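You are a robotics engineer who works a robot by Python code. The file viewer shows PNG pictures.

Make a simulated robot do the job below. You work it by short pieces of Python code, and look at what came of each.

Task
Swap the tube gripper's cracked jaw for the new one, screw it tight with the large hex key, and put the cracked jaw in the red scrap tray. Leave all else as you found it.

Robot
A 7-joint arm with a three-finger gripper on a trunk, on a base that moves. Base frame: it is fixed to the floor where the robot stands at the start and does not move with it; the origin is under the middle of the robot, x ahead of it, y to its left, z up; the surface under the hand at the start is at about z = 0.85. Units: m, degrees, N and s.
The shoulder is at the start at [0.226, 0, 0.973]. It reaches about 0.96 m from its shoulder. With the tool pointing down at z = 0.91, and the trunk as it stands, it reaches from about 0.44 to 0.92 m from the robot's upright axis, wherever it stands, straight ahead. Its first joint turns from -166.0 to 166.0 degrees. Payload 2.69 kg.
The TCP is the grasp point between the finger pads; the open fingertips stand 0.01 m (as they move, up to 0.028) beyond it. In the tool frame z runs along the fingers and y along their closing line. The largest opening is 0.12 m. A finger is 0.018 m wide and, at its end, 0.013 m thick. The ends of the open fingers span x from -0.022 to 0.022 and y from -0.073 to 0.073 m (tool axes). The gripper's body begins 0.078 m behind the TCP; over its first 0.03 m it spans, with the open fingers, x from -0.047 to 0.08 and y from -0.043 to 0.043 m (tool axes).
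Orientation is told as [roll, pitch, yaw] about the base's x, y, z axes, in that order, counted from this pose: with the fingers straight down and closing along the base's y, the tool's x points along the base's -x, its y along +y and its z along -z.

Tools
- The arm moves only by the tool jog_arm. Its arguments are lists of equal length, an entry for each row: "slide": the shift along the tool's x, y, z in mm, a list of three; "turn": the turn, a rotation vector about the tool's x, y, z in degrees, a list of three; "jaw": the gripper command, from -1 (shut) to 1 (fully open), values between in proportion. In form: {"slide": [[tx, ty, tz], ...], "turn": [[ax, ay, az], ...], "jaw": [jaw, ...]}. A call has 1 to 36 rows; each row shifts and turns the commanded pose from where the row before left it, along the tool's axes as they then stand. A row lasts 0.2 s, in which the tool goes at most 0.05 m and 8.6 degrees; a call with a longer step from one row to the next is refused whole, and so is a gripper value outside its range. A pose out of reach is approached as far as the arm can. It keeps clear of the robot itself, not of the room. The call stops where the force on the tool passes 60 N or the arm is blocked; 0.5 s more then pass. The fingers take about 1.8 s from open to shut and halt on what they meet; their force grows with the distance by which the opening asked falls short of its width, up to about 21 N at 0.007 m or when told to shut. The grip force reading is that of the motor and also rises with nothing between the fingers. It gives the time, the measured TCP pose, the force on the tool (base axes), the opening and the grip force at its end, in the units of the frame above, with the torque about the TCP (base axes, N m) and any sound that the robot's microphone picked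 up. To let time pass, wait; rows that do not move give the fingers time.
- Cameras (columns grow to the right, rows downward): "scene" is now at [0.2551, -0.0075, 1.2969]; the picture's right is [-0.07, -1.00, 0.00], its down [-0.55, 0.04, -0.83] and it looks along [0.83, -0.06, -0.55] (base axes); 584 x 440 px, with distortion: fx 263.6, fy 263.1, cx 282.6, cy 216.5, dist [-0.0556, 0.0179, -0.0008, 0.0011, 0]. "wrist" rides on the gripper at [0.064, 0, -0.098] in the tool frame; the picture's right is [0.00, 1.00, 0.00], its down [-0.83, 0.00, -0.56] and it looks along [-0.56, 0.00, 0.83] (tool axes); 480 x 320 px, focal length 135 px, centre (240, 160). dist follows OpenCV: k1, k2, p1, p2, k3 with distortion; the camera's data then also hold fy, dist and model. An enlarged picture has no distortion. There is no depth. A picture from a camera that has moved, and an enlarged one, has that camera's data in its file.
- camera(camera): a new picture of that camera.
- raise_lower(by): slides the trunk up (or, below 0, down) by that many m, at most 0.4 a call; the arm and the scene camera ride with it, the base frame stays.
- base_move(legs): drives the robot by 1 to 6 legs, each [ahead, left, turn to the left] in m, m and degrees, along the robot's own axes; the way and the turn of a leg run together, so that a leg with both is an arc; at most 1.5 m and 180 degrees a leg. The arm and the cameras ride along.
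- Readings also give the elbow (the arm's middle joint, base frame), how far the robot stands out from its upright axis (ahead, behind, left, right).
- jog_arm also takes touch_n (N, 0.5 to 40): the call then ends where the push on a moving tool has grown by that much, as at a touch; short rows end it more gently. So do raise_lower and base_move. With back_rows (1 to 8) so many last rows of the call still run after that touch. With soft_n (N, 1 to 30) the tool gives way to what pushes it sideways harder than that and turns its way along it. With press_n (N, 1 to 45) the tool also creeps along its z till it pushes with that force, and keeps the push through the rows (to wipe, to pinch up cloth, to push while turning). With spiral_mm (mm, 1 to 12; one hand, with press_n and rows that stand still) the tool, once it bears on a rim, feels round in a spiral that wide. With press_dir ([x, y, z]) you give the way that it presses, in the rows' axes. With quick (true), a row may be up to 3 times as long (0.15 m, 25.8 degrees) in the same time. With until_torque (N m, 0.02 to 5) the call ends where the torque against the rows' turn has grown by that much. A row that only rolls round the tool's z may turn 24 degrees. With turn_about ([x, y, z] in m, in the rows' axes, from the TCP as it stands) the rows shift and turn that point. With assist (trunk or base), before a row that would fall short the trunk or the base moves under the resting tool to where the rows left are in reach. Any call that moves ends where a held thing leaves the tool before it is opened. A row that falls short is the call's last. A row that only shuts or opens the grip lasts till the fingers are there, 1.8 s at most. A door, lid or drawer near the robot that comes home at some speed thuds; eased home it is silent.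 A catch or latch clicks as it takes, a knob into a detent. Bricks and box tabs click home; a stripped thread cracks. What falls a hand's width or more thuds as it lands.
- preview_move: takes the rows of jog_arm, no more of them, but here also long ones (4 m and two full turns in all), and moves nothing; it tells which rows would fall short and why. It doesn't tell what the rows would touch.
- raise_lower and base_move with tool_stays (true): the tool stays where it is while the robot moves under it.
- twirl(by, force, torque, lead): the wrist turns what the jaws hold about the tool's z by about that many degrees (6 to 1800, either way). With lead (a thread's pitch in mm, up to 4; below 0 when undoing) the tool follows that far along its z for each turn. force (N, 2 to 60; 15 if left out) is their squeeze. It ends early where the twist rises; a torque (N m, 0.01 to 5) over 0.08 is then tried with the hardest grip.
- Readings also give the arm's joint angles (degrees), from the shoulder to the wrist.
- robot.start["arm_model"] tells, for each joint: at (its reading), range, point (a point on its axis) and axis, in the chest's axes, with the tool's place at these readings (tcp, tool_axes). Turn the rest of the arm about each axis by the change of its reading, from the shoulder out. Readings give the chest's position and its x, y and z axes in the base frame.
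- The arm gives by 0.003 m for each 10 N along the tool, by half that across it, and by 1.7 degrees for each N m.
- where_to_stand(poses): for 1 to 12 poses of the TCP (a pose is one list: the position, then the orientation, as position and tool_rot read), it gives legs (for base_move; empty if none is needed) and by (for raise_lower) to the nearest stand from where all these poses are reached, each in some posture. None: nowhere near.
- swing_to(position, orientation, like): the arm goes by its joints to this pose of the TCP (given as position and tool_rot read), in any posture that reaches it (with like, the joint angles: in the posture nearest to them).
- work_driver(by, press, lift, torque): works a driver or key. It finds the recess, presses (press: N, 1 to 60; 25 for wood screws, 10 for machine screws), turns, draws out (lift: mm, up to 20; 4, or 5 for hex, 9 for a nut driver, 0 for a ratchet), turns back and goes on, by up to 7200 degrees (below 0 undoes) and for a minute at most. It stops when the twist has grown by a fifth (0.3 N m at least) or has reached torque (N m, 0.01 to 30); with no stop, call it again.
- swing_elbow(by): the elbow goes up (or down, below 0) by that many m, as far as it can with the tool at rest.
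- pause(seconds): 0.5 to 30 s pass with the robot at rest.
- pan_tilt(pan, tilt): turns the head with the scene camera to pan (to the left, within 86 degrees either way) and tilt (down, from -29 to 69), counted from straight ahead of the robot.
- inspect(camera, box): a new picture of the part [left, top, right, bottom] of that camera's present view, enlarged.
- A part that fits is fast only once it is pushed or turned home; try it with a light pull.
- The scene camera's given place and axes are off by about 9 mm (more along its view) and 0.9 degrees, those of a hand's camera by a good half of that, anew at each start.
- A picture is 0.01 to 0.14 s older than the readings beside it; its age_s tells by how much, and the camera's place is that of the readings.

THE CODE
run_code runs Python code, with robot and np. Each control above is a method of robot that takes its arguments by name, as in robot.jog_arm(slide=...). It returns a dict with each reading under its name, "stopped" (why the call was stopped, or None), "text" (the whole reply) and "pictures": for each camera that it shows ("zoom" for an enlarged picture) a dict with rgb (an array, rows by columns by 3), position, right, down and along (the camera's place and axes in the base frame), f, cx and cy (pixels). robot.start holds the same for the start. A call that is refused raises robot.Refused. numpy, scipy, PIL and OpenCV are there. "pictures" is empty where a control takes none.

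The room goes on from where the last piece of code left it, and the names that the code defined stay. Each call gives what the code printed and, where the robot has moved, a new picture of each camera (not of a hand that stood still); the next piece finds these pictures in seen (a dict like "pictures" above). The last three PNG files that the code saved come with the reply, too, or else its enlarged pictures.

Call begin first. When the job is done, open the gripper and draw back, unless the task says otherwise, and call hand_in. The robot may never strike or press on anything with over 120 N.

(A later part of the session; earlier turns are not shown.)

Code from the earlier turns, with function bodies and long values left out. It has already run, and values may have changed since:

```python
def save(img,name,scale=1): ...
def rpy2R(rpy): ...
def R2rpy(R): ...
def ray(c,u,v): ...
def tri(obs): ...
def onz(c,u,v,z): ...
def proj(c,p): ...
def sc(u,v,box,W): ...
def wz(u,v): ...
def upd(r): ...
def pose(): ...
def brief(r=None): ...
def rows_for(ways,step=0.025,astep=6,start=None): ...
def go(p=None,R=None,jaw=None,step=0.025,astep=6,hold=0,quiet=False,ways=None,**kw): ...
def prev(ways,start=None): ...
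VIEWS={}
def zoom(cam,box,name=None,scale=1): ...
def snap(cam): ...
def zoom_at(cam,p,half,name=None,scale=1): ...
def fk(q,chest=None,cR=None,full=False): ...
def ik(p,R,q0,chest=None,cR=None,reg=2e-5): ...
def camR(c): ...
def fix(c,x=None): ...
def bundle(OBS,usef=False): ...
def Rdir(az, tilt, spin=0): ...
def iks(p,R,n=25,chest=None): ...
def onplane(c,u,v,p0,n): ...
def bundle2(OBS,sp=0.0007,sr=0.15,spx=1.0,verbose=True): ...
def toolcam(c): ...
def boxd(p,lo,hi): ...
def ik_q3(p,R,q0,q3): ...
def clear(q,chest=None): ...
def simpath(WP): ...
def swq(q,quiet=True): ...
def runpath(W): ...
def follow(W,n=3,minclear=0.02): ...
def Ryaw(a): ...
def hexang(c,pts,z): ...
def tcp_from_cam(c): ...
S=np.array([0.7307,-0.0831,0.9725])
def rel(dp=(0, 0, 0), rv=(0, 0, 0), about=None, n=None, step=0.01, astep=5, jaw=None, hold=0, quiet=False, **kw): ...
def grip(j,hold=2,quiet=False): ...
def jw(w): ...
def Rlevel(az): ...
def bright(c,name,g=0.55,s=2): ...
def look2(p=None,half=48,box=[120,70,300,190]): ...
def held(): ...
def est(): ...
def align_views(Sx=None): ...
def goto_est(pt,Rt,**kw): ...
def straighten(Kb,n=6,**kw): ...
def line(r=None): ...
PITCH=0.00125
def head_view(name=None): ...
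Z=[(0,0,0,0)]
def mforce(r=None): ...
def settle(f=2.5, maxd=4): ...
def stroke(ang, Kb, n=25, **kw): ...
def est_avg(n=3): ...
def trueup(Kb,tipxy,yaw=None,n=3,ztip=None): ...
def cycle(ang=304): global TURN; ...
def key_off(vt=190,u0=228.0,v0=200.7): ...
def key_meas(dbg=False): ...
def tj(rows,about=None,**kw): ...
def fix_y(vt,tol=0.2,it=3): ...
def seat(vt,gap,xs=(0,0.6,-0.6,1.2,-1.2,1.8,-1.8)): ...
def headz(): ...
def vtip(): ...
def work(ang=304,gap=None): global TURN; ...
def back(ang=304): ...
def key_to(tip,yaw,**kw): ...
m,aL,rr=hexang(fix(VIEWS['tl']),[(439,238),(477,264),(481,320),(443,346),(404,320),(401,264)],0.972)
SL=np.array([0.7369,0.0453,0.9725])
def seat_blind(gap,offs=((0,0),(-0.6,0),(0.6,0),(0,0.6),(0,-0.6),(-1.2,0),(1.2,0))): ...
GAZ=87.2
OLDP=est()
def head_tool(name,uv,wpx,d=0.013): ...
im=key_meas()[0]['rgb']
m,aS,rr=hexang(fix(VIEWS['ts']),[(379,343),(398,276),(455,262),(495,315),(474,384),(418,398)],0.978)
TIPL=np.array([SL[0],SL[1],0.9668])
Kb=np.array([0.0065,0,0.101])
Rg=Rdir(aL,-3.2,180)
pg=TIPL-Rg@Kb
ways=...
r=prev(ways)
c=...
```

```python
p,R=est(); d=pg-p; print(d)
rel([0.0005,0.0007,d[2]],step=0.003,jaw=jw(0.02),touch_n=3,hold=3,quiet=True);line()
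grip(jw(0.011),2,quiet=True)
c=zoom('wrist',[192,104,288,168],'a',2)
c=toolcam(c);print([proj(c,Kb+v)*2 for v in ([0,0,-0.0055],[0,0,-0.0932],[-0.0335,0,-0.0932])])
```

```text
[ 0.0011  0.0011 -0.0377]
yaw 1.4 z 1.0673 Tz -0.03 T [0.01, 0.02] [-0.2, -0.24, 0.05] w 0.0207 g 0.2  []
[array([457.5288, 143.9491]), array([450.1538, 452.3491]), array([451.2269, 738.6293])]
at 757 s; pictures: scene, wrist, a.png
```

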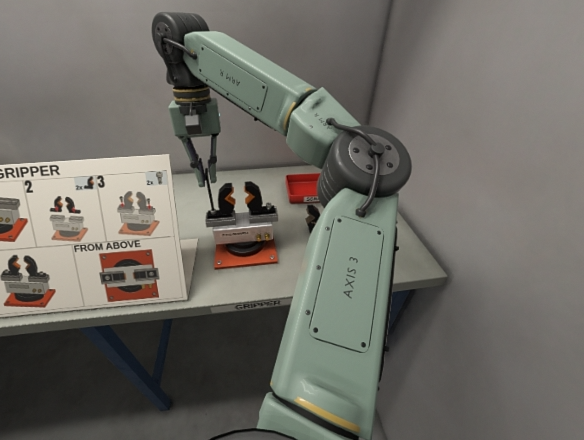

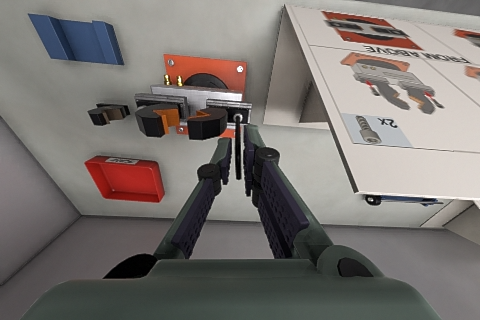

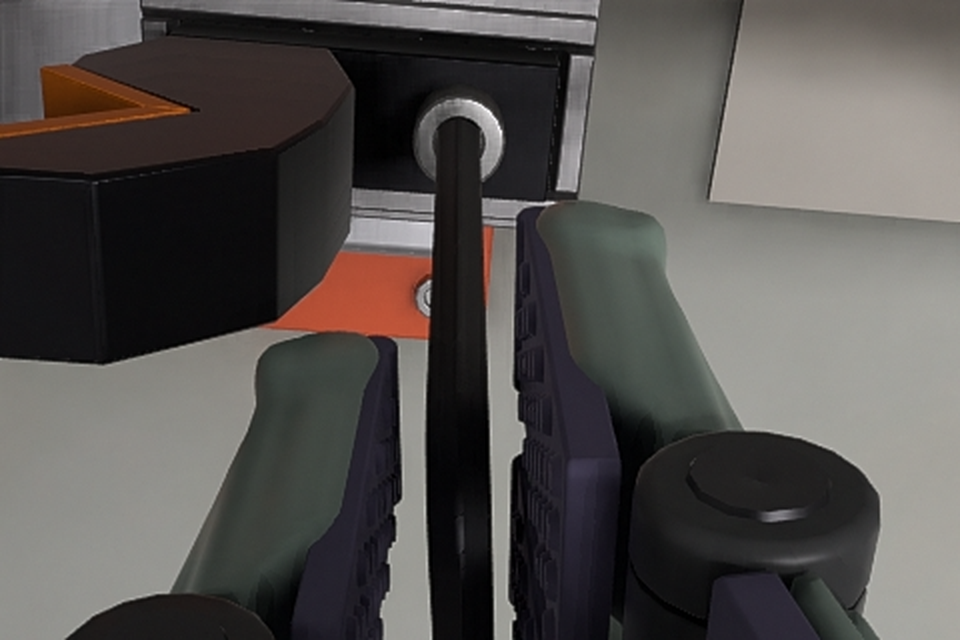

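```python
rel([-0.0004,0.0003,0],n=1,hold=2,quiet=True)
grip(-1,4,quiet=True);line()
straighten(Kb,quiet=True);line()
c=zoom('wrist',[213,102,261,134],'kl',2)
r=tj([(0,0,-1,0)]*16+Z*2,touch_n=5);line()
key_to([0.69,0.043,0.987],aL,step=0.008,quiet=True)
key_to([0.685,-0.083,0.99],aS,step=0.008,quiet=True)
key_to([S[0],S[1],0.9825],aS,step=0.005,hold=3,touch_n=4)
p,R=est();print(p+R@Kb)
c=zoom('wrist',[213,102,261,134],'kr',2)
TURN=(0.9775-0.9725)/PITCH*360
print(key_off(vtip()-10)); save(VIEWS['km']['rgb'],'b.png')
```

```text
yaw 1.5 z 1.0657 Tz 0.12 T [-0.09, 0.03] [-0.45, -0.24, 0.07] w 0.0059 g 20.4  []
yaw 1.2 z 1.0663 Tz 0.03 T [-0.06, -0.02] [0.47, -0.76, 0.2] w 0.0059 g 20.6  []
yaw 1.2 z 1.082 Tz 0.0 T [0.01, 0.04] [-0.06, -0.02, -0.33] w 0.0059 g 20.6  []
t 773.7 p [0.7386, -0.0828, 1.0829] rpy [0.2, 0.3, 9.1] F [-0.3, -0.8, -0.7] T [-0.02, 0.0, 0.01] w 0.0059 g 21.1 stop None
   q [51.3, 111.5, -70.7, 77.8, -71.2, 112.3, -155.4] elbow [0.4477, -0.2367, 1.1711] trunk [-0.607, 0.006]
   > mean force: [-0.08, -0.27, -0.24]
   > joints allow a turn about the tool's z of: [330.0, -10.0]
   > stops so far: 1
[ 0.7326 -0.0836  0.9826]
(np.float64(-0.3472598264271218), np.float64(-0.872774805706815), 29)
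at 774 s; pictures: scene, wrist, kl.png, kr.png, b.png
```

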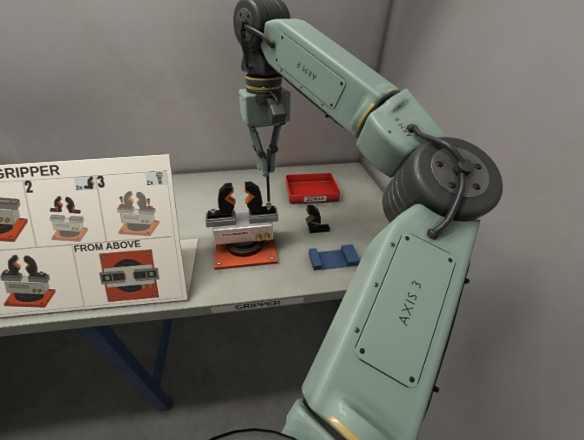

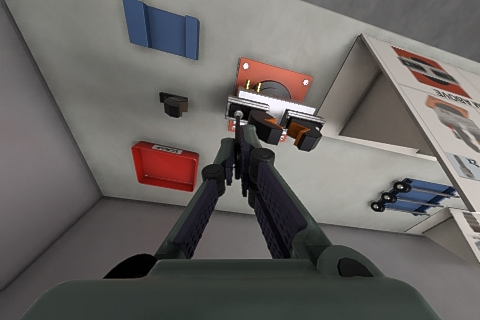

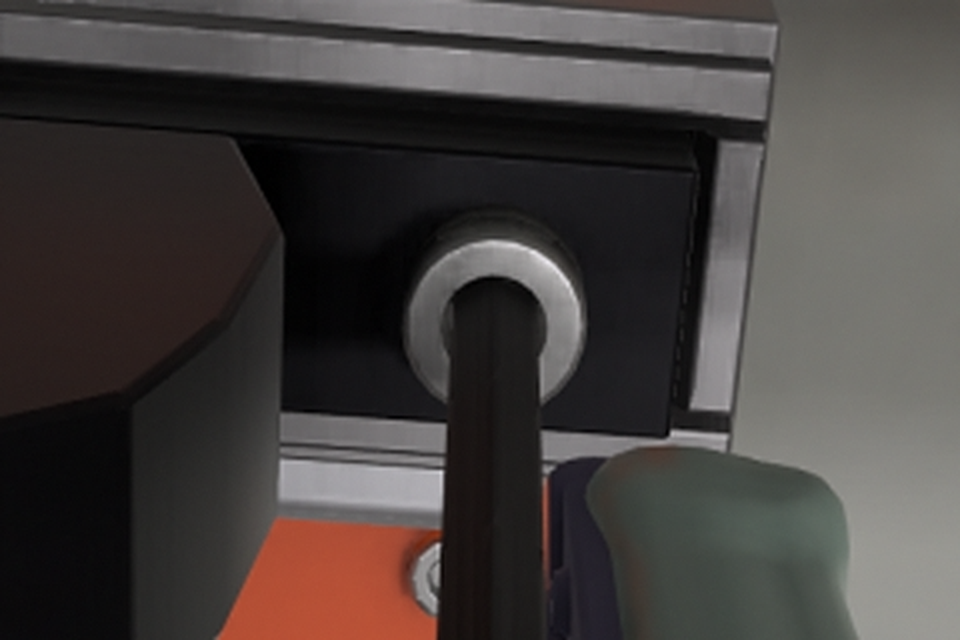

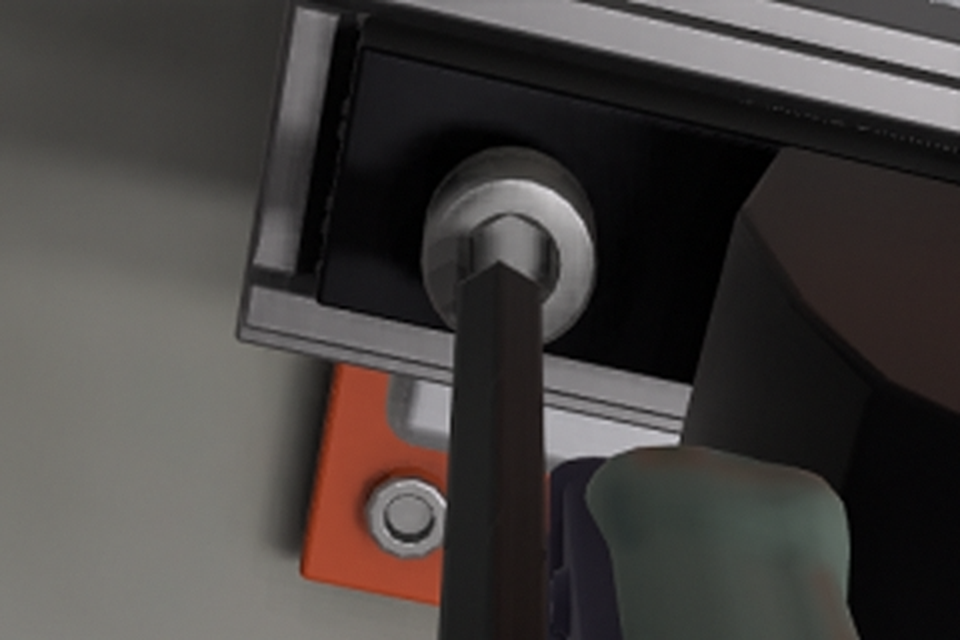

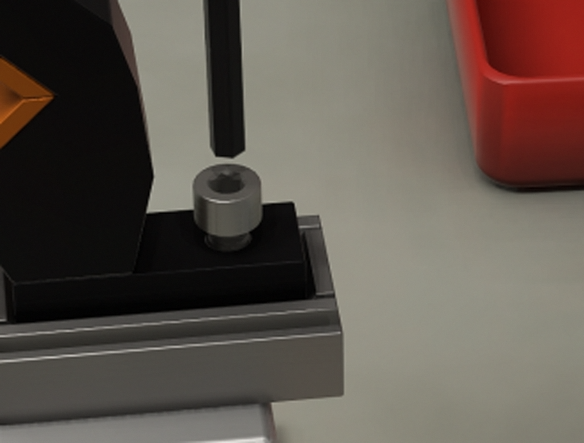

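```python
tj([(1.7,0.65,0,0),(0,0,2,0)]+Z*3)
c=zoom('wrist',[213,102,261,134],'kr',1)
o=seat_blind(3.0);print(o)
ims=[]
if o is not None:
    tj([(0,0,0.6,0)]*2); print(settle(3.5)); p,R=est();print(p+R@Kb);line()
    ims.append(key_meas()[0]['rgb'][60:330,100:400])
    for i in range(3):
        r=stroke(-304/3,Kb,n=12,until_torque=0.2);line()
        if r['stopped']: break
    ims.append(key_meas()[0]['rgb'][60:330,100:400])
    save(np.hstack(ims),'a.png',1.5);brief()
```

```text
(2, (0.6, 0))
(0.7787878787878788, np.float64(2.53))
[ 0.7307 -0.0843  0.9715]
yaw 9.2 z 1.0721 Tz -0.01 T [0.01, -0.02] [0.05, 0.15, 2.53] w 0.0059 g 20.7  []
yaw -92.0 z 1.0711 Tz 0.0 T [0.0, 0.02] [-0.09, 0.15, 0.1] w 0.0059 g 20.5  []
yaw 166.8 z 1.0714 Tz 0.01 T [0.04, -0.1] [0.96, -0.06, 0.06] w 0.0059 g 20.2  []
yaw 65.8 z 1.07 Tz 0.01 T [0.07, -0.11] [1.04, 0.75, -0.3] w 0.0059 g 20.4  []
t 798.3 p [0.7332, -0.0755, 1.07] rpy [-0.3, 0.2, 65.8] F [0.8, 0.4, -1.3] T [0.07, -0.11, 0.01] w 0.0059 g 20.4 stop None
   q [55.1, 120.4, -81.4, 81.5, -60.8, 101.7, 145.9] elbow [0.4207, -0.2326, 1.2151] trunk [-0.607, 0.006]
   > mean force: [1.04, 0.75, -0.3]
   > joints allow a turn about the tool's z of: [20.0, -320.0]
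   > stops so far: 1
at 798 s; pictures: scene, wrist, kr.png, a.png
```

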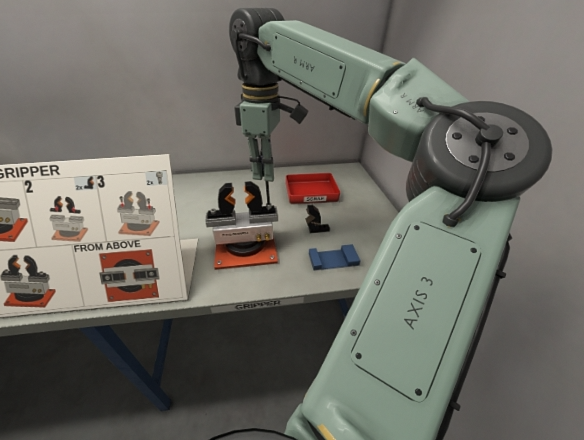

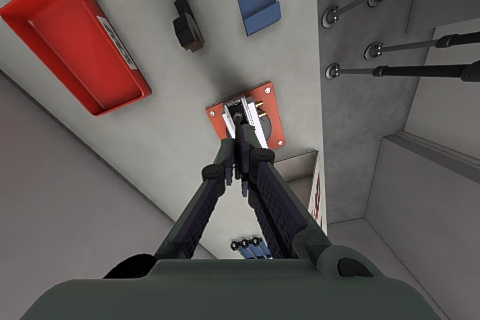

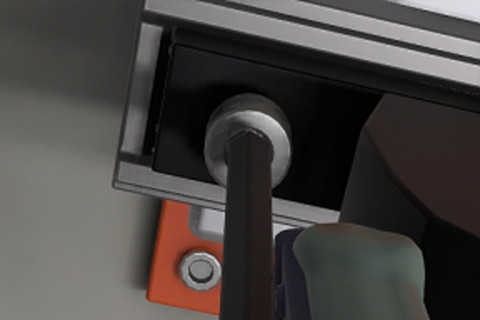

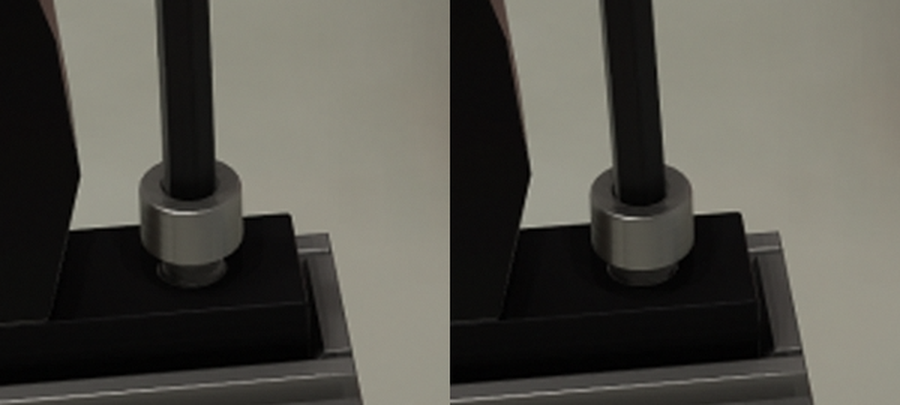

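```python
TURN-=300
def work_in(ang=304):
    global TURN
    p,R=est(); gap=float(np.clip(((p+R@Kb)[2]-headz())*1000,2.0,6))
    o=seat(vtip(),gap)
    if o is None: print('no seat');return False
    tj([(0,0,0.6,0)]*2); t,F=settle(3.0)
    p,R=est(); tip=p+R@Kb; y0=R2rpy(R)[2]
    n=34
    r=tj([(0,0,(PITCH*1000*ang/360+0.6)/n,ang/n)]*n+Z*2,about=Kb,until_torque=0.2)
    done=(y0-r['tool_rot'][2])%360; TURN-=done-4
    print('seat',o,'tip',tip,'F',F,'turned',round(done),'end F',mforce(),'T',r['torque'],'headz',round(headz(),4),r['stopped'],[l for l in r['text'].split('\n') if l.startswith('heard')])
    return not r['stopped'] and 0.004<r['gripper_width']<0.008
ims=[]
for i in range(3):
    back(-304)
    ok=work_in(); ims.append(key_meas()[0]['rgb'][60:330,100:400])
    if not ok: break
save(np.hstack(ims),'a.png',1.3)
```

```text
seat (0, 0, np.float64(0.14)) tip [ 0.7314 -0.083   0.9701] F 2.47 turned 304 end F [ 0.85 -0.29 -0.37] T [0.01, -0.04, 0.04] headz 0.9754 None []
seat (1, 0.6, np.float64(0.23)) tip [ 0.7308 -0.0827  0.9691] F 2.66 turned 304 end F [-0.23  0.13 -0.38] T [-0.01, 0.1, 0.02] headz 0.9744 None []
seat (0, 0, np.float64(-0.64)) tip [ 0.7307 -0.0833  0.9685] F 2.63 turned 304 end F [-0.18 -0.97 -0.47] T [0.03, 0.1, -0.03] headz 0.9733 None []
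at 877 s; pictures: scene, wrist, a.png
```

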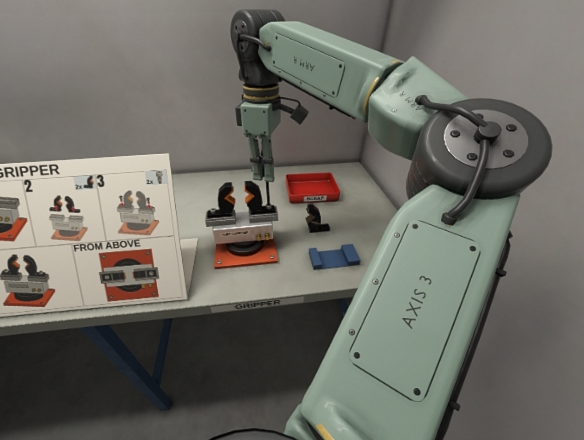

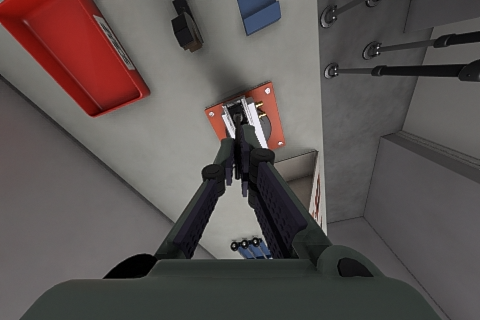

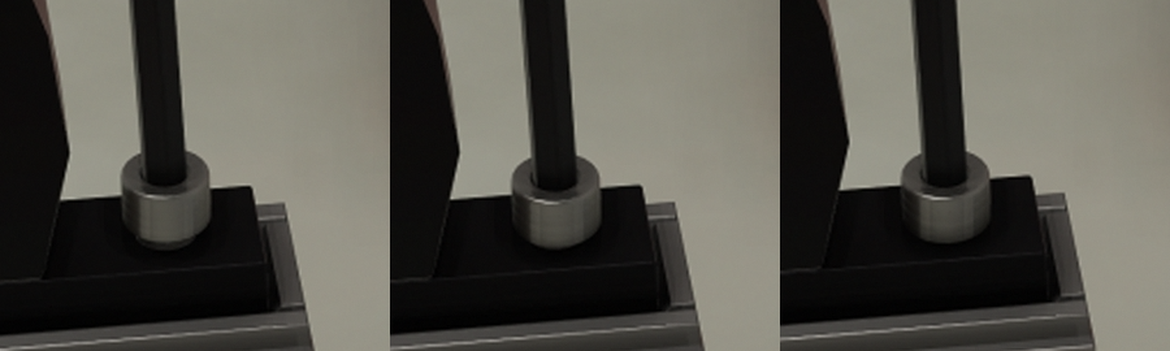

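```python
back(-304)
p,R=est(); gap=float(np.clip(((p+R@Kb)[2]-headz())*1000,2.0,6))
o=seat(vtip(),gap);print(o)
if o is not None:
    tj([(0,0,0.6,0)]*2); print(settle(3.5))
    for i in range(6):
        r=tj([(0,0,(PITCH*1000*50/360+0.12)/12,50/12)]*12+Z*3,about=Kb,until_torque=0.15);line()
        if r['stopped'] or r['torque'][2]>0.12: break
    brief()
save(key_meas()[0]['rgb'],'a.png')
```

```text
(0, 0, np.float64(0.26))
(3.418181818181818, np.float64(2.67))
yaw -40.7 z 1.0672 Tz 0.0 T [-0.03, 0.01] [0.23, -0.45, 2.51] w 0.0059 g 20.8  []
yaw -90.5 z 1.0665 Tz 0.03 T [0.02, -0.01] [-0.45, 0.27, 3.42] w 0.0059 g 20.4  []
yaw -140.3 z 1.0674 Tz 0.02 T [-0.07, 0.04] [-0.81, -0.77, 2.61] w 0.0059 g 20.7  []
yaw 169.2 z 1.0661 Tz 0.01 T [-0.01, -0.04] [0.07, -0.06, 2.66] w 0.0059 g 21.1  []
yaw 129.9 z 1.0674 Tz 0.05 T [0.03, -0.02] [0.1, -0.3, -0.4] w 0.0059 g 20.2 stopped in row 10: the torque grew by the amount asked; the commanded pose is now the measured one []
t 911.5 p [0.7273, -0.0784, 1.0674] rpy [-0.2, -0.1, 129.9] F [0.1, -0.3, -0.4] T [0.03, -0.02, 0.05] w 0.0059 g 20.2 stop stopped in row 10: the torque grew by the amount asked; the commanded pose is now the measured one
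   q [56.0, 118.0, -78.6, 83.1, -62.7, 103.2, 83.2] elbow [0.4203, -0.2437, 1.2025] trunk [-0.605, 0.008]
   > joints allow a turn about the tool's z of: [90.0, -260.0]
   > stops so far: 1
   > stopped in row 10: the torque grew by the amount asked; the commanded pose is now the measured one
at 912 s; pictures: scene, wrist, a.png
```

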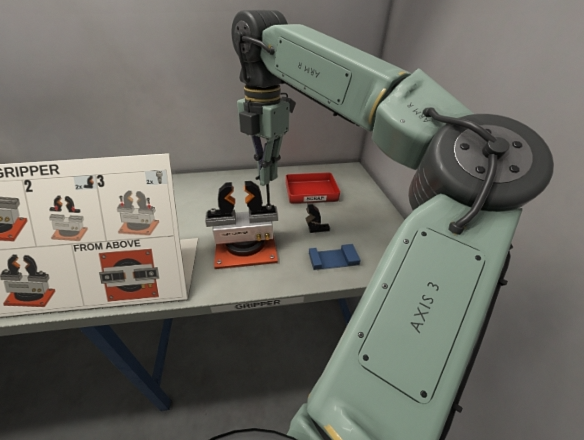

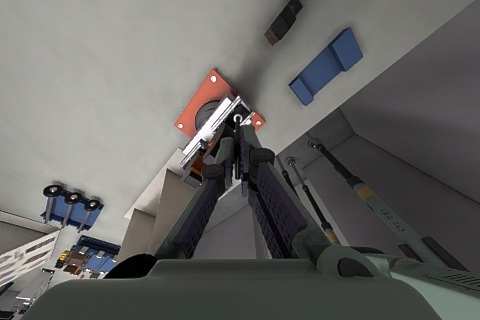

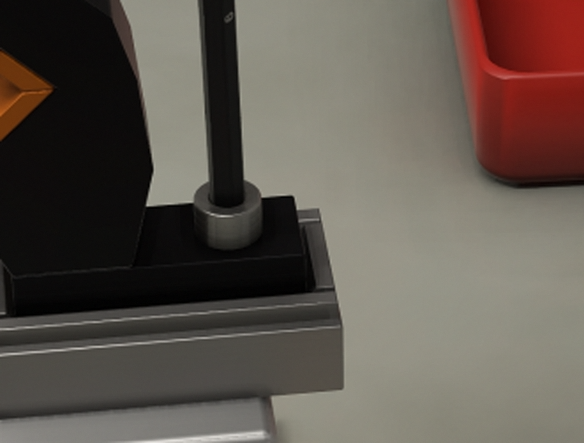

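```python
print(settle(4.0))
for i in range(14):
    r=tj([(0,0,0,1)]*2+Z*3,about=Kb);line()
    if r['stopped'] or r['gripper_width']>0.0072 or r['torque'][2]>0.9 or 'heard' in r['text']: break
c=zoom('wrist',[180,100,300,180],'a',2)
```

```text
(1.903030303030303, np.float64(4.79))
yaw 128.5 z 1.0674 Tz 0.11 T [0.02, 0.01] [0.52, -0.66, 5.18] w 0.0059 g 20.5  []
yaw 126.4 z 1.0674 Tz 0.16 T [0.03, 0.01] [1.1, -1.03, 4.91] w 0.0059 g 20.7  []
yaw 124.3 z 1.0674 Tz 0.13 T [0.02, 0.0] [0.8, -0.81, 4.13] w 0.0059 g 20.8  []
yaw 122.6 z 1.0665 Tz 0.17 T [-0.01, 0.03] [0.84, -0.8, 3.95] w 0.0059 g 20.9  []
yaw 120.4 z 1.0665 Tz 0.2 T [0.03, -0.02] [0.52, -1.28, 5.01] w 0.0059 g 20.0  []
yaw 118.6 z 1.0665 Tz 0.19 T [0.05, -0.02] [0.86, -0.69, 4.68] w 0.0059 g 20.4  []
yaw 116.5 z 1.0666 Tz 0.19 T [0.04, 0.0] [0.69, -1.24, 4.54] w 0.0067 g 20.9  []
yaw 114.6 z 1.0657 Tz 0.2 T [0.0, -0.05] [0.95, -1.86, 4.34] w 0.0067 g 19.9  []
yaw 112.6 z 1.0655 Tz 0.24 T [0.07, -0.01] [0.32, -2.29, 4.18] w 0.0067 g 20.3  []
yaw 110.8 z 1.0655 Tz 0.21 T [0.05, -0.04] [0.84, -1.93, 4.12] w 0.0067 g 20.6  []
yaw 108.7 z 1.0665 Tz 0.2 T [0.07, -0.06] [0.96, -1.44, 4.59] w 0.0067 g 20.2  []
yaw 106.4 z 1.0668 Tz 0.24 T [0.03, -0.08] [1.92, -2.15, 5.06] w 0.0067 g 20.3  []
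yaw 104.6 z 1.0668 Tz 0.26 T [-0.01, -0.04] [-0.35, -2.72, 4.88] w 0.0067 g 20.9  []
yaw 102.7 z 1.0668 Tz 0.27 T [-0.01, 0.01] [0.17, -2.53, 4.27] w 0.0067 g 20.0  []
at 932 s; pictures: scene, wrist, a.png
```

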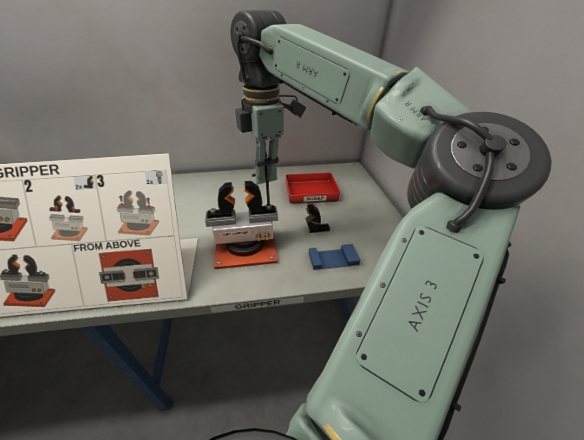

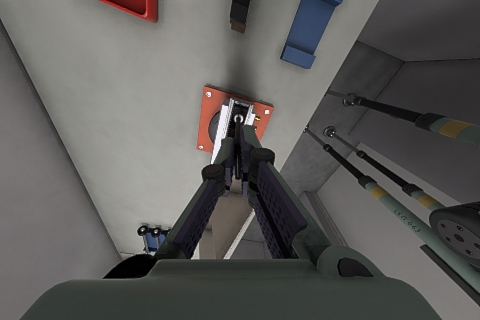

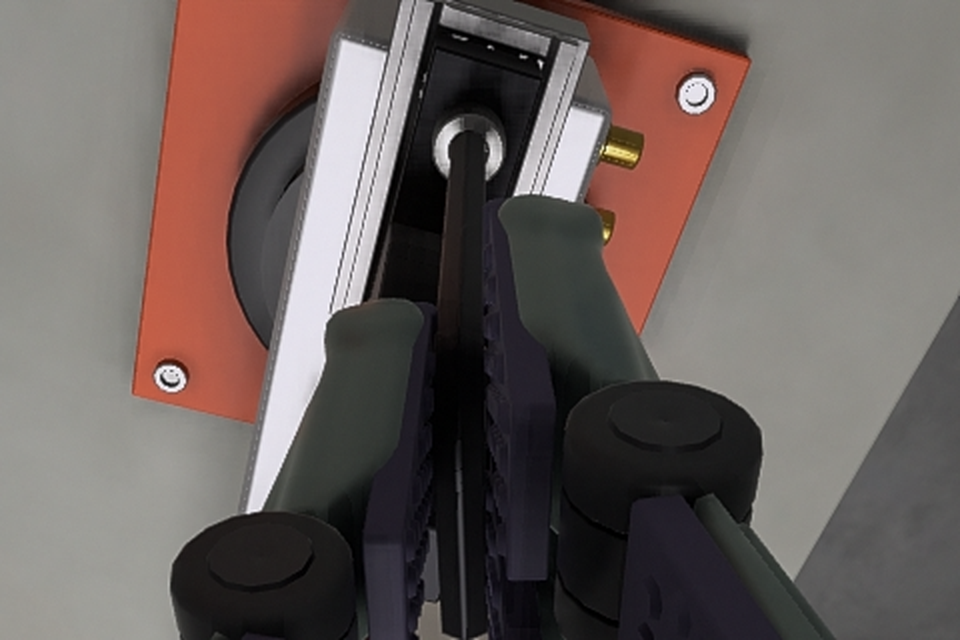

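```python
for i in range(5):
    r=tj([(0,0,0,-1)]+Z*3,about=Kb);line()
    if r['torque'][2]<0.03: break
c=zoom('wrist',[213,102,261,134],'a',2)
```

```text
yaw 103.3 z 1.0668 Tz 0.1 T [-0.09, -0.01] [0.26, -2.53, 4.26] w 0.0059 g 20.6  []
yaw 104.0 z 1.0668 Tz 0.08 T [-0.04, 0.03] [0.08, -0.83, 3.93] w 0.0059 g 20.7  []
yaw 105.0 z 1.0658 Tz 0.01 T [-0.1, -0.07] [0.29, -0.87, 4.4] w 0.0059 g 20.3  []
at 935 s; pictures: scene, wrist, a.png
```

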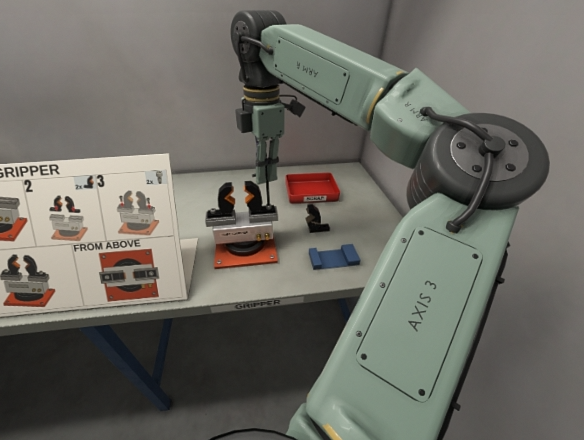

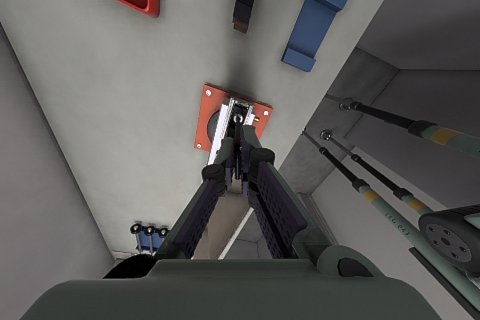

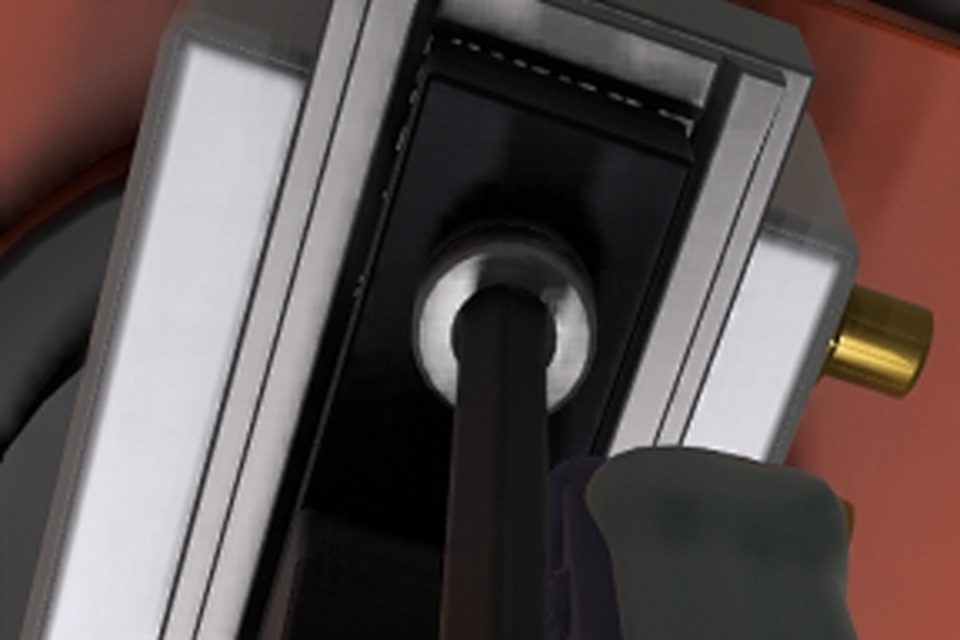

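```python
T=[]
for i in range(24):
    r=tj([(0,0,0,1)]*2+Z*3,about=Kb);line();T.append(r['torque'][2])
    if r['stopped'] or r['gripper_width']>0.009 or np.mean(T[-2:])>0.45 or 'heard' in r['text'] or r['joint angles'][6]>165: break
c=zoom('wrist',[180,100,300,180],'a',2)
```

```text
yaw 103.3 z 1.0658 Tz 0.21 T [-0.05, -0.03] [0.47, -2.85, 4.28] w 0.0059 g 20.1  []
yaw 101.4 z 1.0659 Tz 0.23 T [0.02, -0.11] [1.51, -2.1, 4.1] w 0.0063 g 20.5  []
yaw 99.7 z 1.0665 Tz 0.28 T [0.05, -0.06] [0.75, -2.17, 3.9] w 0.0063 g 20.6  []
yaw 97.9 z 1.0667 Tz 0.25 T [0.04, -0.06] [-0.44, -2.09, 4.19] w 0.0063 g 20.2  []
yaw 95.5 z 1.0666 Tz 0.24 T [0.07, -0.03] [0.28, -2.28, 4.75] w 0.0063 g 20.3  []
yaw 93.7 z 1.0666 Tz 0.3 T [0.09, -0.09] [0.21, -1.81, 4.56] w 0.0063 g 20.7  []
yaw 91.9 z 1.0666 Tz 0.28 T [-0.1, -0.1] [-0.8, -3.25, 4.57] w 0.0063 g 20.0  []
yaw 89.8 z 1.0666 Tz 0.3 T [-0.04, -0.15] [0.01, -3.99, 4.26] w 0.0063 g 20.3  []
yaw 87.7 z 1.0669 Tz 0.32 T [-0.06, -0.11] [0.27, -4.29, 4.72] w 0.0063 g 20.2  []
yaw 85.8 z 1.0669 Tz 0.34 T [-0.07, -0.12] [-1.18, -4.03, 4.59] w 0.0063 g 20.5  []
yaw 83.6 z 1.0669 Tz 0.3 T [0.03, -0.12] [-0.74, -3.74, 4.75] w 0.0063 g 20.6  []
yaw 81.9 z 1.0662 Tz 0.33 T [-0.06, -0.1] [-1.71, -3.63, 4.03] w 0.0063 g 20.6  []
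yaw 79.9 z 1.0662 Tz 0.34 T [-0.04, -0.06] [-1.64, -3.82, 4.06] w 0.0063 g 20.4  []
yaw 77.9 z 1.0662 Tz 0.35 T [-0.06, -0.07] [-1.7, -3.77, 3.87] w 0.0063 g 20.9  []
yaw 76.0 z 1.0663 Tz 0.36 T [-0.01, -0.1] [-1.83, -3.85, 4.15] w 0.0063 g 20.1  []
yaw 73.8 z 1.0663 Tz 0.37 T [-0.03, -0.1] [-1.61, -3.39, 4.64] w 0.0063 g 20.6  []
yaw 71.8 z 1.0663 Tz 0.35 T [-0.07, -0.12] [-1.39, -3.25, 4.47] w 0.0063 g 20.6  []
yaw 70.0 z 1.0662 Tz 0.37 T [-0.05, -0.14] [-1.56, -3.34, 4.71] w 0.0063 g 20.7  []
yaw 68.0 z 1.0662 Tz 0.38 T [-0.02, -0.13] [-1.88, -3.76, 4.39] w 0.0063 g 20.9  []
yaw 65.8 z 1.0662 Tz 0.39 T [-0.02, -0.14] [-2.41, -3.66, 4.25] w 0.0063 g 20.7  []
yaw 64.2 z 1.0662 Tz 0.48 T [-0.03, -0.12] [-2.13, -3.74, 4.24] w 0.0063 g 20.6  []
yaw 62.0 z 1.0658 Tz 0.43 T [-0.02, -0.13] [-1.91, -3.99, 4.05] w 0.0069 g 20.9  []
at 959 s; pictures: scene, wrist, a.png
```

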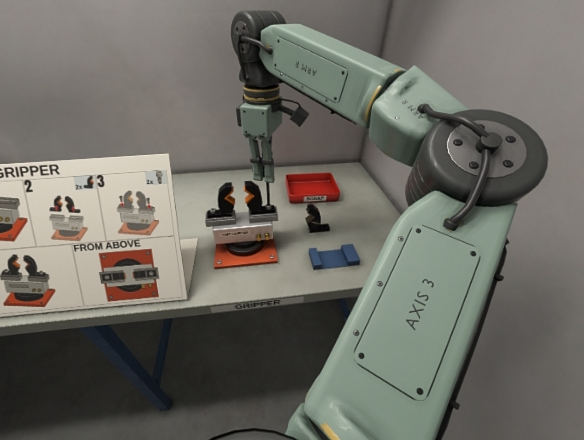

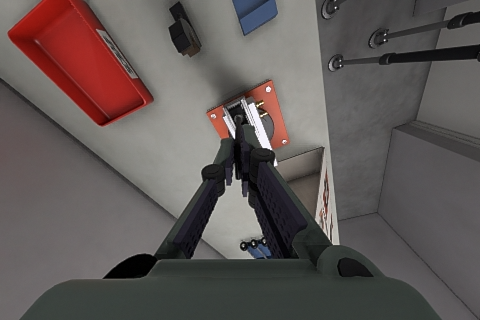

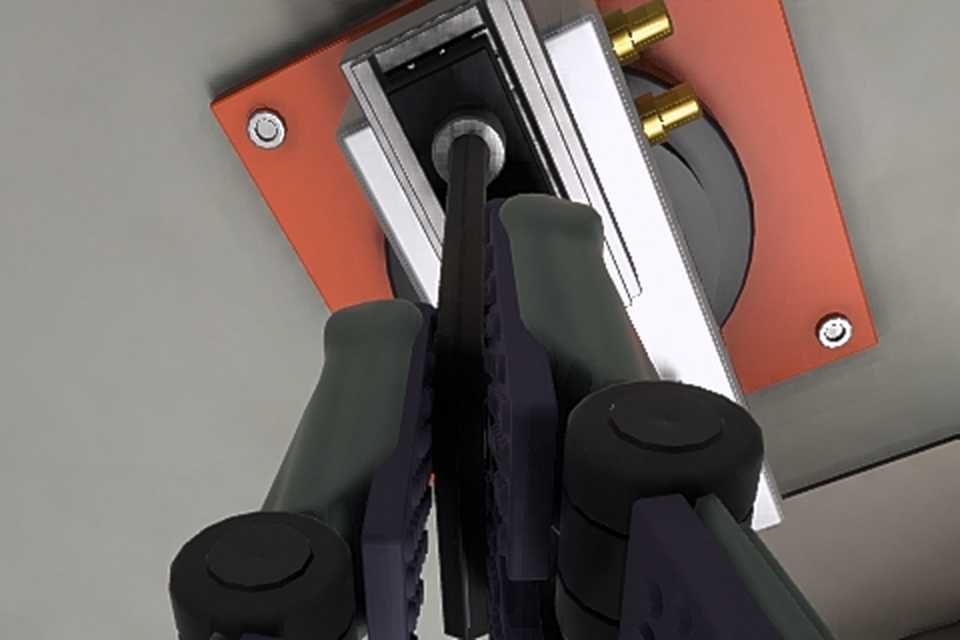

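```python
for i in range(7):
    r=tj([(0,0,0,-1)]+Z*2,about=Kb)
    if r['torque'][2]<0.03: break
line(); y_rel=r['tool_rot'][2]
tj([(0,0,0,-3)]+Z*2,about=Kb);line()
r=tj([(0,0,-1.1,0)]*8+Z*2,touch_n=9);line()
c=zoom('wrist',[213,102,261,134],'a',1)
r=tj([(0,0,0,-10)]*12+Z*3,about=Kb);line()
TURN=0
p,R=est();print(p+R@Kb)
c=zoom('wrist',[213,102,261,134],'b',2)
print(key_off(vtip()))
```

```text
yaw 65.0 z 1.0655 Tz 0.01 T [-0.22, 0.03] [-0.01, -2.48, 4.37] w 0.0061 g 19.9  []
yaw 68.1 z 1.0655 Tz 0.0 T [-0.11, 0.11] [-0.62, -1.13, 4.44] w 0.0061 g 20.4  []
yaw 68.1 z 1.0738 Tz -0.01 T [-0.02, -0.03] [0.11, 0.14, -0.66] w 0.0061 g 20.3  []
yaw -172.1 z 1.074 Tz -0.01 T [0.01, -0.01] [-0.18, -0.19, -0.35] w 0.0061 g 20.4  []
[ 0.7319 -0.0839  0.9732]
(np.float64(-1.16582819965623), np.float64(-0.047519909065945345), 37)
at 968 s; pictures: scene, wrist, a.png, b.png
```

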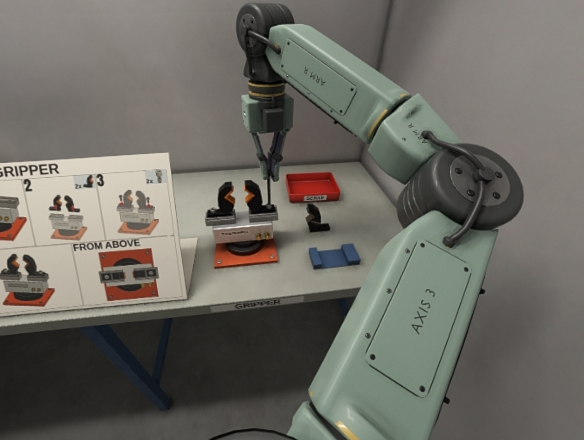

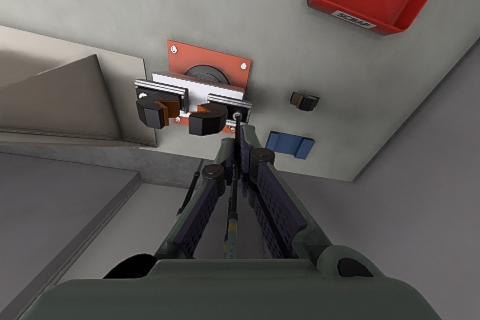

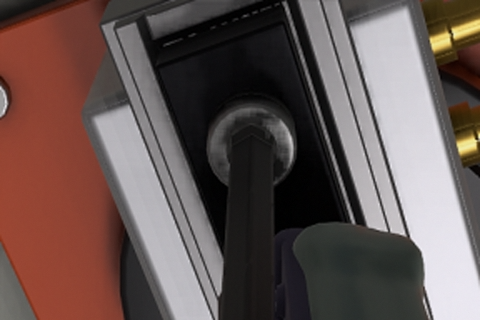

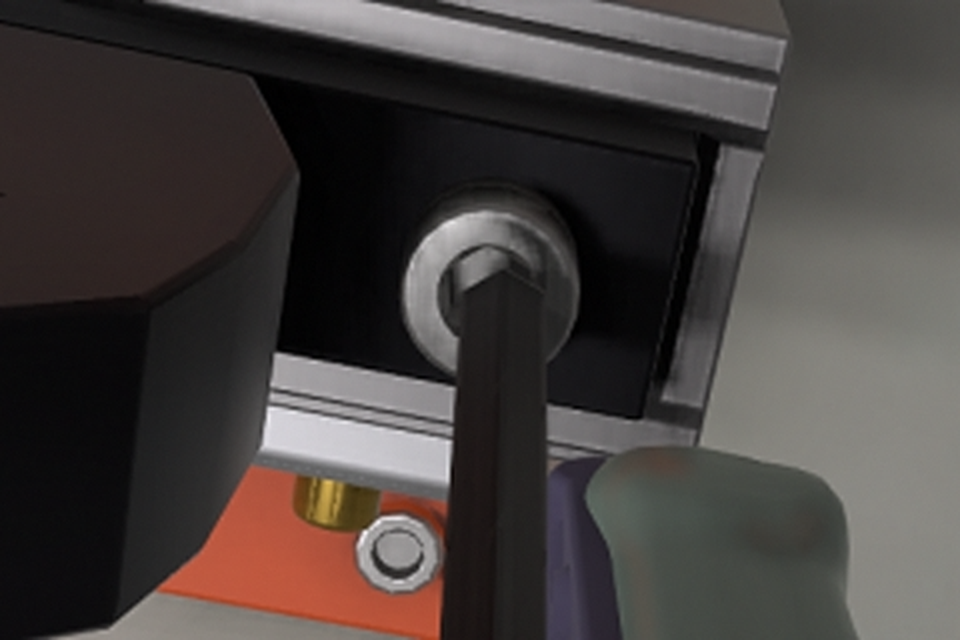

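```python
tj([(0,0,-1,0),(0.8,-1.1,0,0)]+Z*3)
o=seat_blind(2.8);print(o)
if o is not None:
    tj([(0,0,0.6,0)]*2); print(settle(4.5))
    T=[]
    for i in range(20):
        r=tj([(0,0,0,1)]*2+Z*3,about=Kb);line();T.append(r['torque'][2])
        if r['stopped'] or r['gripper_width']>0.0095 or (len(T)>2 and np.mean(T[-3:])>0.525) or 'heard' in r['text']: break
c=zoom('wrist',[180,100,300,180],'a',2)
```

```text
(0, (0, 0))
(2.578787878787879, np.float64(3.58))
yaw -173.6 z 1.0659 Tz 0.02 T [-0.02, -0.02] [0.2, -0.28, 4.8] w 0.0061 g 20.0  []
yaw -175.5 z 1.0661 Tz 0.16 T [-0.04, 0.04] [0.65, -1.55, 4.88] w 0.0061 g 20.8  []
yaw -177.1 z 1.0661 Tz 0.28 T [0.06, 0.11] [1.83, -1.21, 5.01] w 0.0066 g 20.4  []
yaw -178.9 z 1.0666 Tz 0.47 T [0.07, 0.21] [3.91, -1.79, 5.16] w 0.0066 g 20.6  []
yaw 179.2 z 1.0666 Tz 0.38 T [0.08, 0.1] [1.38, -2.13, 5.17] w 0.0068 g 20.4  []
yaw 176.9 z 1.0673 Tz 0.41 T [0.06, 0.1] [2.46, -2.33, 5.13] w 0.0064 g 20.6  []
yaw 175.2 z 1.0673 Tz 0.48 T [0.08, -0.02] [3.77, -2.53, 5.33] w 0.0066 g 20.3  []
yaw 173.1 z 1.0673 Tz 0.46 T [0.11, 0.0] [4.18, -2.48, 5.17] w 0.0066 g 20.2  []
yaw 171.1 z 1.0673 Tz 0.48 T [0.1, 0.06] [4.09, -2.33, 5.26] w 0.0066 g 20.7  []
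yaw 169.1 z 1.0659 Tz 0.49 T [0.1, 0.07] [4.65, -2.5, 5.34] w 0.0066 g 20.8  []
yaw 167.1 z 1.0659 Tz 0.53 T [0.11, 0.04] [4.14, -2.71, 5.34] w 0.0066 g 21.1  []
yaw 165.3 z 1.0659 Tz 0.51 T [0.11, 0.06] [3.89, -2.83, 5.41] w 0.0066 g 20.4  []
yaw 163.2 z 1.0675 Tz 0.61 T [0.16, 0.06] [3.71, -4.26, 5.34] w 0.0066 g 20.7  []
at 992 s; pictures: scene, wrist, a.png
```

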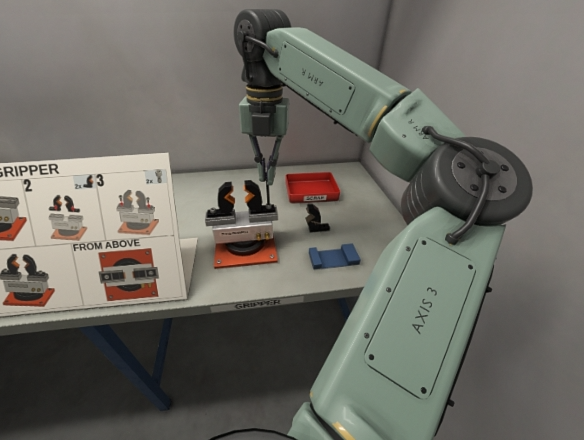

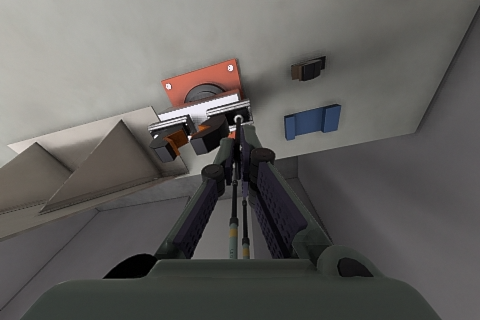

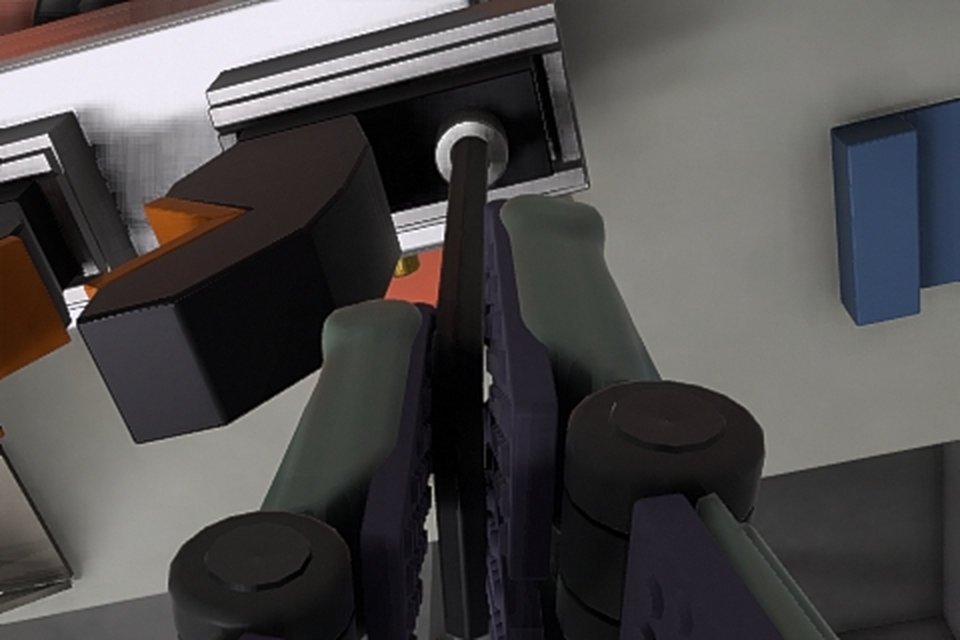

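```python
for i in range(9):
    r=tj([(0,0,0,-1)]+Z*2,about=Kb)
    if r['torque'][2]<0.04: break
line()
tj([(0,0,0,-3)]+Z*2,about=Kb);line()
print(settle(1.5))
p,R=est(); KY=R2rpy(R)[2]; print(KY,p+R@Kb)
sdir=np.array([np.cos(np.radians(KY)),np.sin(np.radians(KY)),0])
rel([0,0,0],np.cross([0,0,1.],sdir)*2.2,about=Kb,n=4,hold=3,quiet=True);line()
grip(jw(0.011),4,quiet=True);grip(jw(0.022),3,quiet=True)
r=upd(robot.pause(seconds=2))
r=rel([0,0,0.042],step=0.005,hold=2)
c=zoom('wrist',[192,104,288,168],'a',2)
c=zoom_at('scene',S+[0,0.02,0.05],52,'b',1.5)
```

```text
yaw 166.1 z 1.0674 Tz 0.03 T [-0.08, -0.12] [1.37, -1.94, 4.54] w 0.0061 g 20.8  []
yaw 169.1 z 1.0652 Tz 0.0 T [-0.08, -0.14] [1.03, -0.74, 4.29] w 0.0061 g 20.4  []
(-1.2575757575757578, np.float64(0.38))
169.03769817862494 [ 0.7327 -0.0821  0.9655]
yaw 169.0 z 1.0665 Tz 0.04 T [-0.08, -0.06] [1.16, -1.62, 3.2] w 0.0061 g 20.1  []
t 1013.7 p [0.7208, -0.0801, 1.1077] rpy [-0.1, 2.1, 168.9] F [0.2, -0.1, -0.3] T [0.02, 0.01, -0.03] w 0.022 g 0.1 stop None
   q [54.8, 115.8, -70.0, 80.6, -67.4, 110.5, 45.5] elbow [0.4248, -0.242, 1.1923] trunk [-0.605, 0.008]
   > mean force: [-0.06, -0.65, -0.02]
   > joints allow a turn about the tool's z of: [130.0, -220.0]
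   > stops so far: 1
at 1014 s; pictures: scene, wrist, a.png, b.png
```

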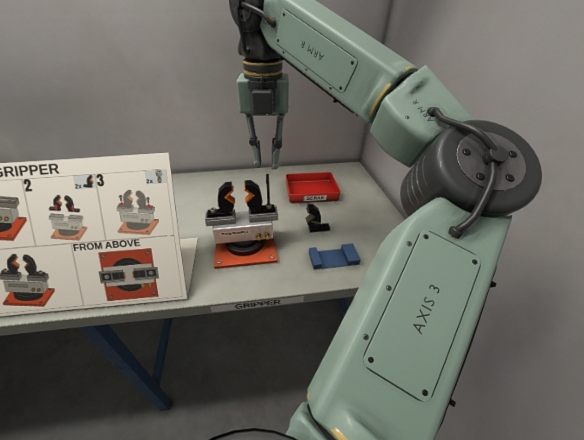

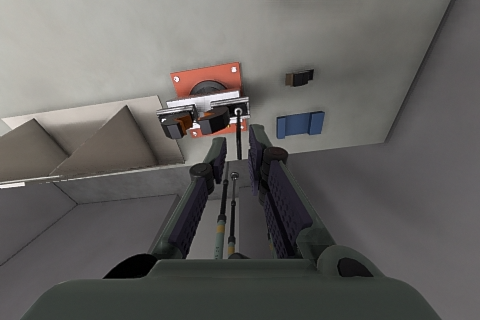

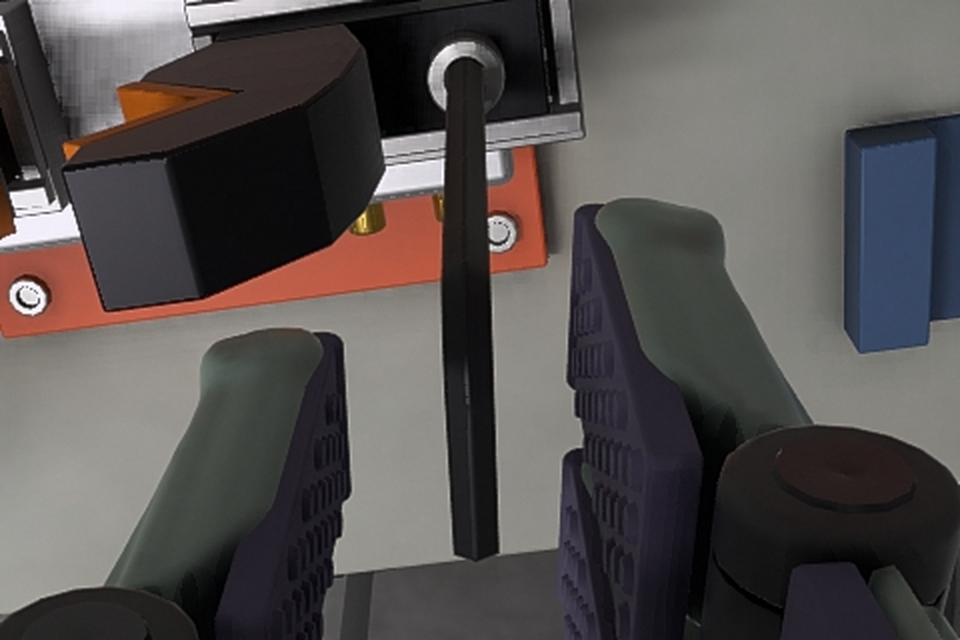

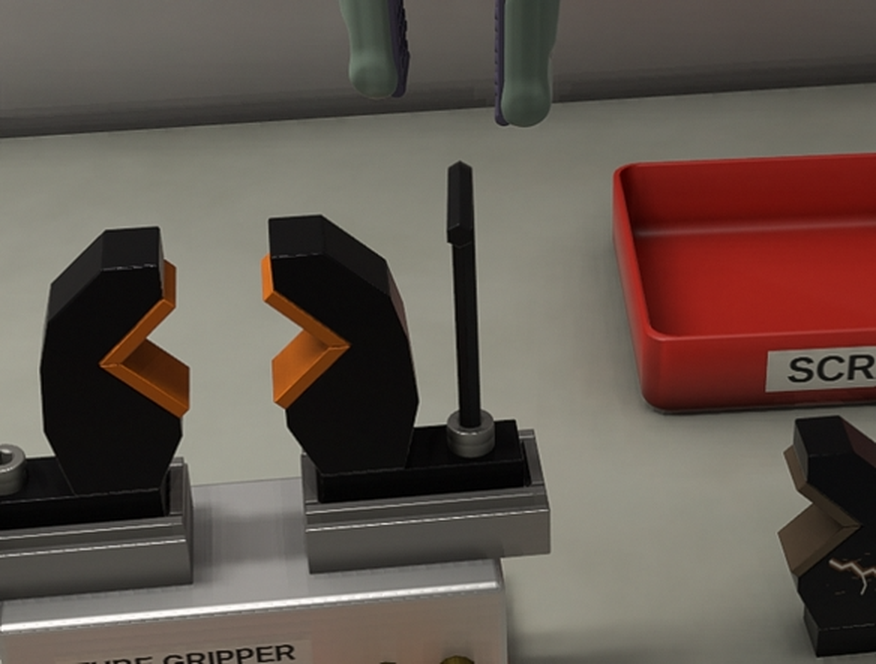

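```python
po=OLDP[0].copy(); Ro=Ryaw(87.3)
go(ways=[([0.73,-0.13,1.11],Ryaw(150)),([0.75,-0.20,1.06],Ro),(po+[0,0,0.045],Ro)],jaw=jw(0.04),step=0.015,hold=3)
c=zoom('wrist',[165,60,315,160],'a',1.5)
c=snap('wrist');VIEWS['tray2']=c;save(c['rgb'],'b.png',2)
```

```text
t 1018.6 p [0.7565, -0.2078, 0.982] rpy [-0.1, -0.1, 87.7] F [-0.2, 0.4, -0.2] T [0.01, 0.01, 0.0] w 0.0399 g 0.0 stop None
   q [61.4, 111.5, -87.7, 76.2, -69.5, 97.0, 108.8] elbow [0.4046, -0.2763, 1.1615] trunk [-0.605, 0.008]
   > mean force: [-0.01, 0.32, -0.42]
   > joints allow a turn about the tool's z of: [70.0, -280.0]
   > stops so far: 1
at 1019 s; pictures: scene, wrist, a.png, b.png
```

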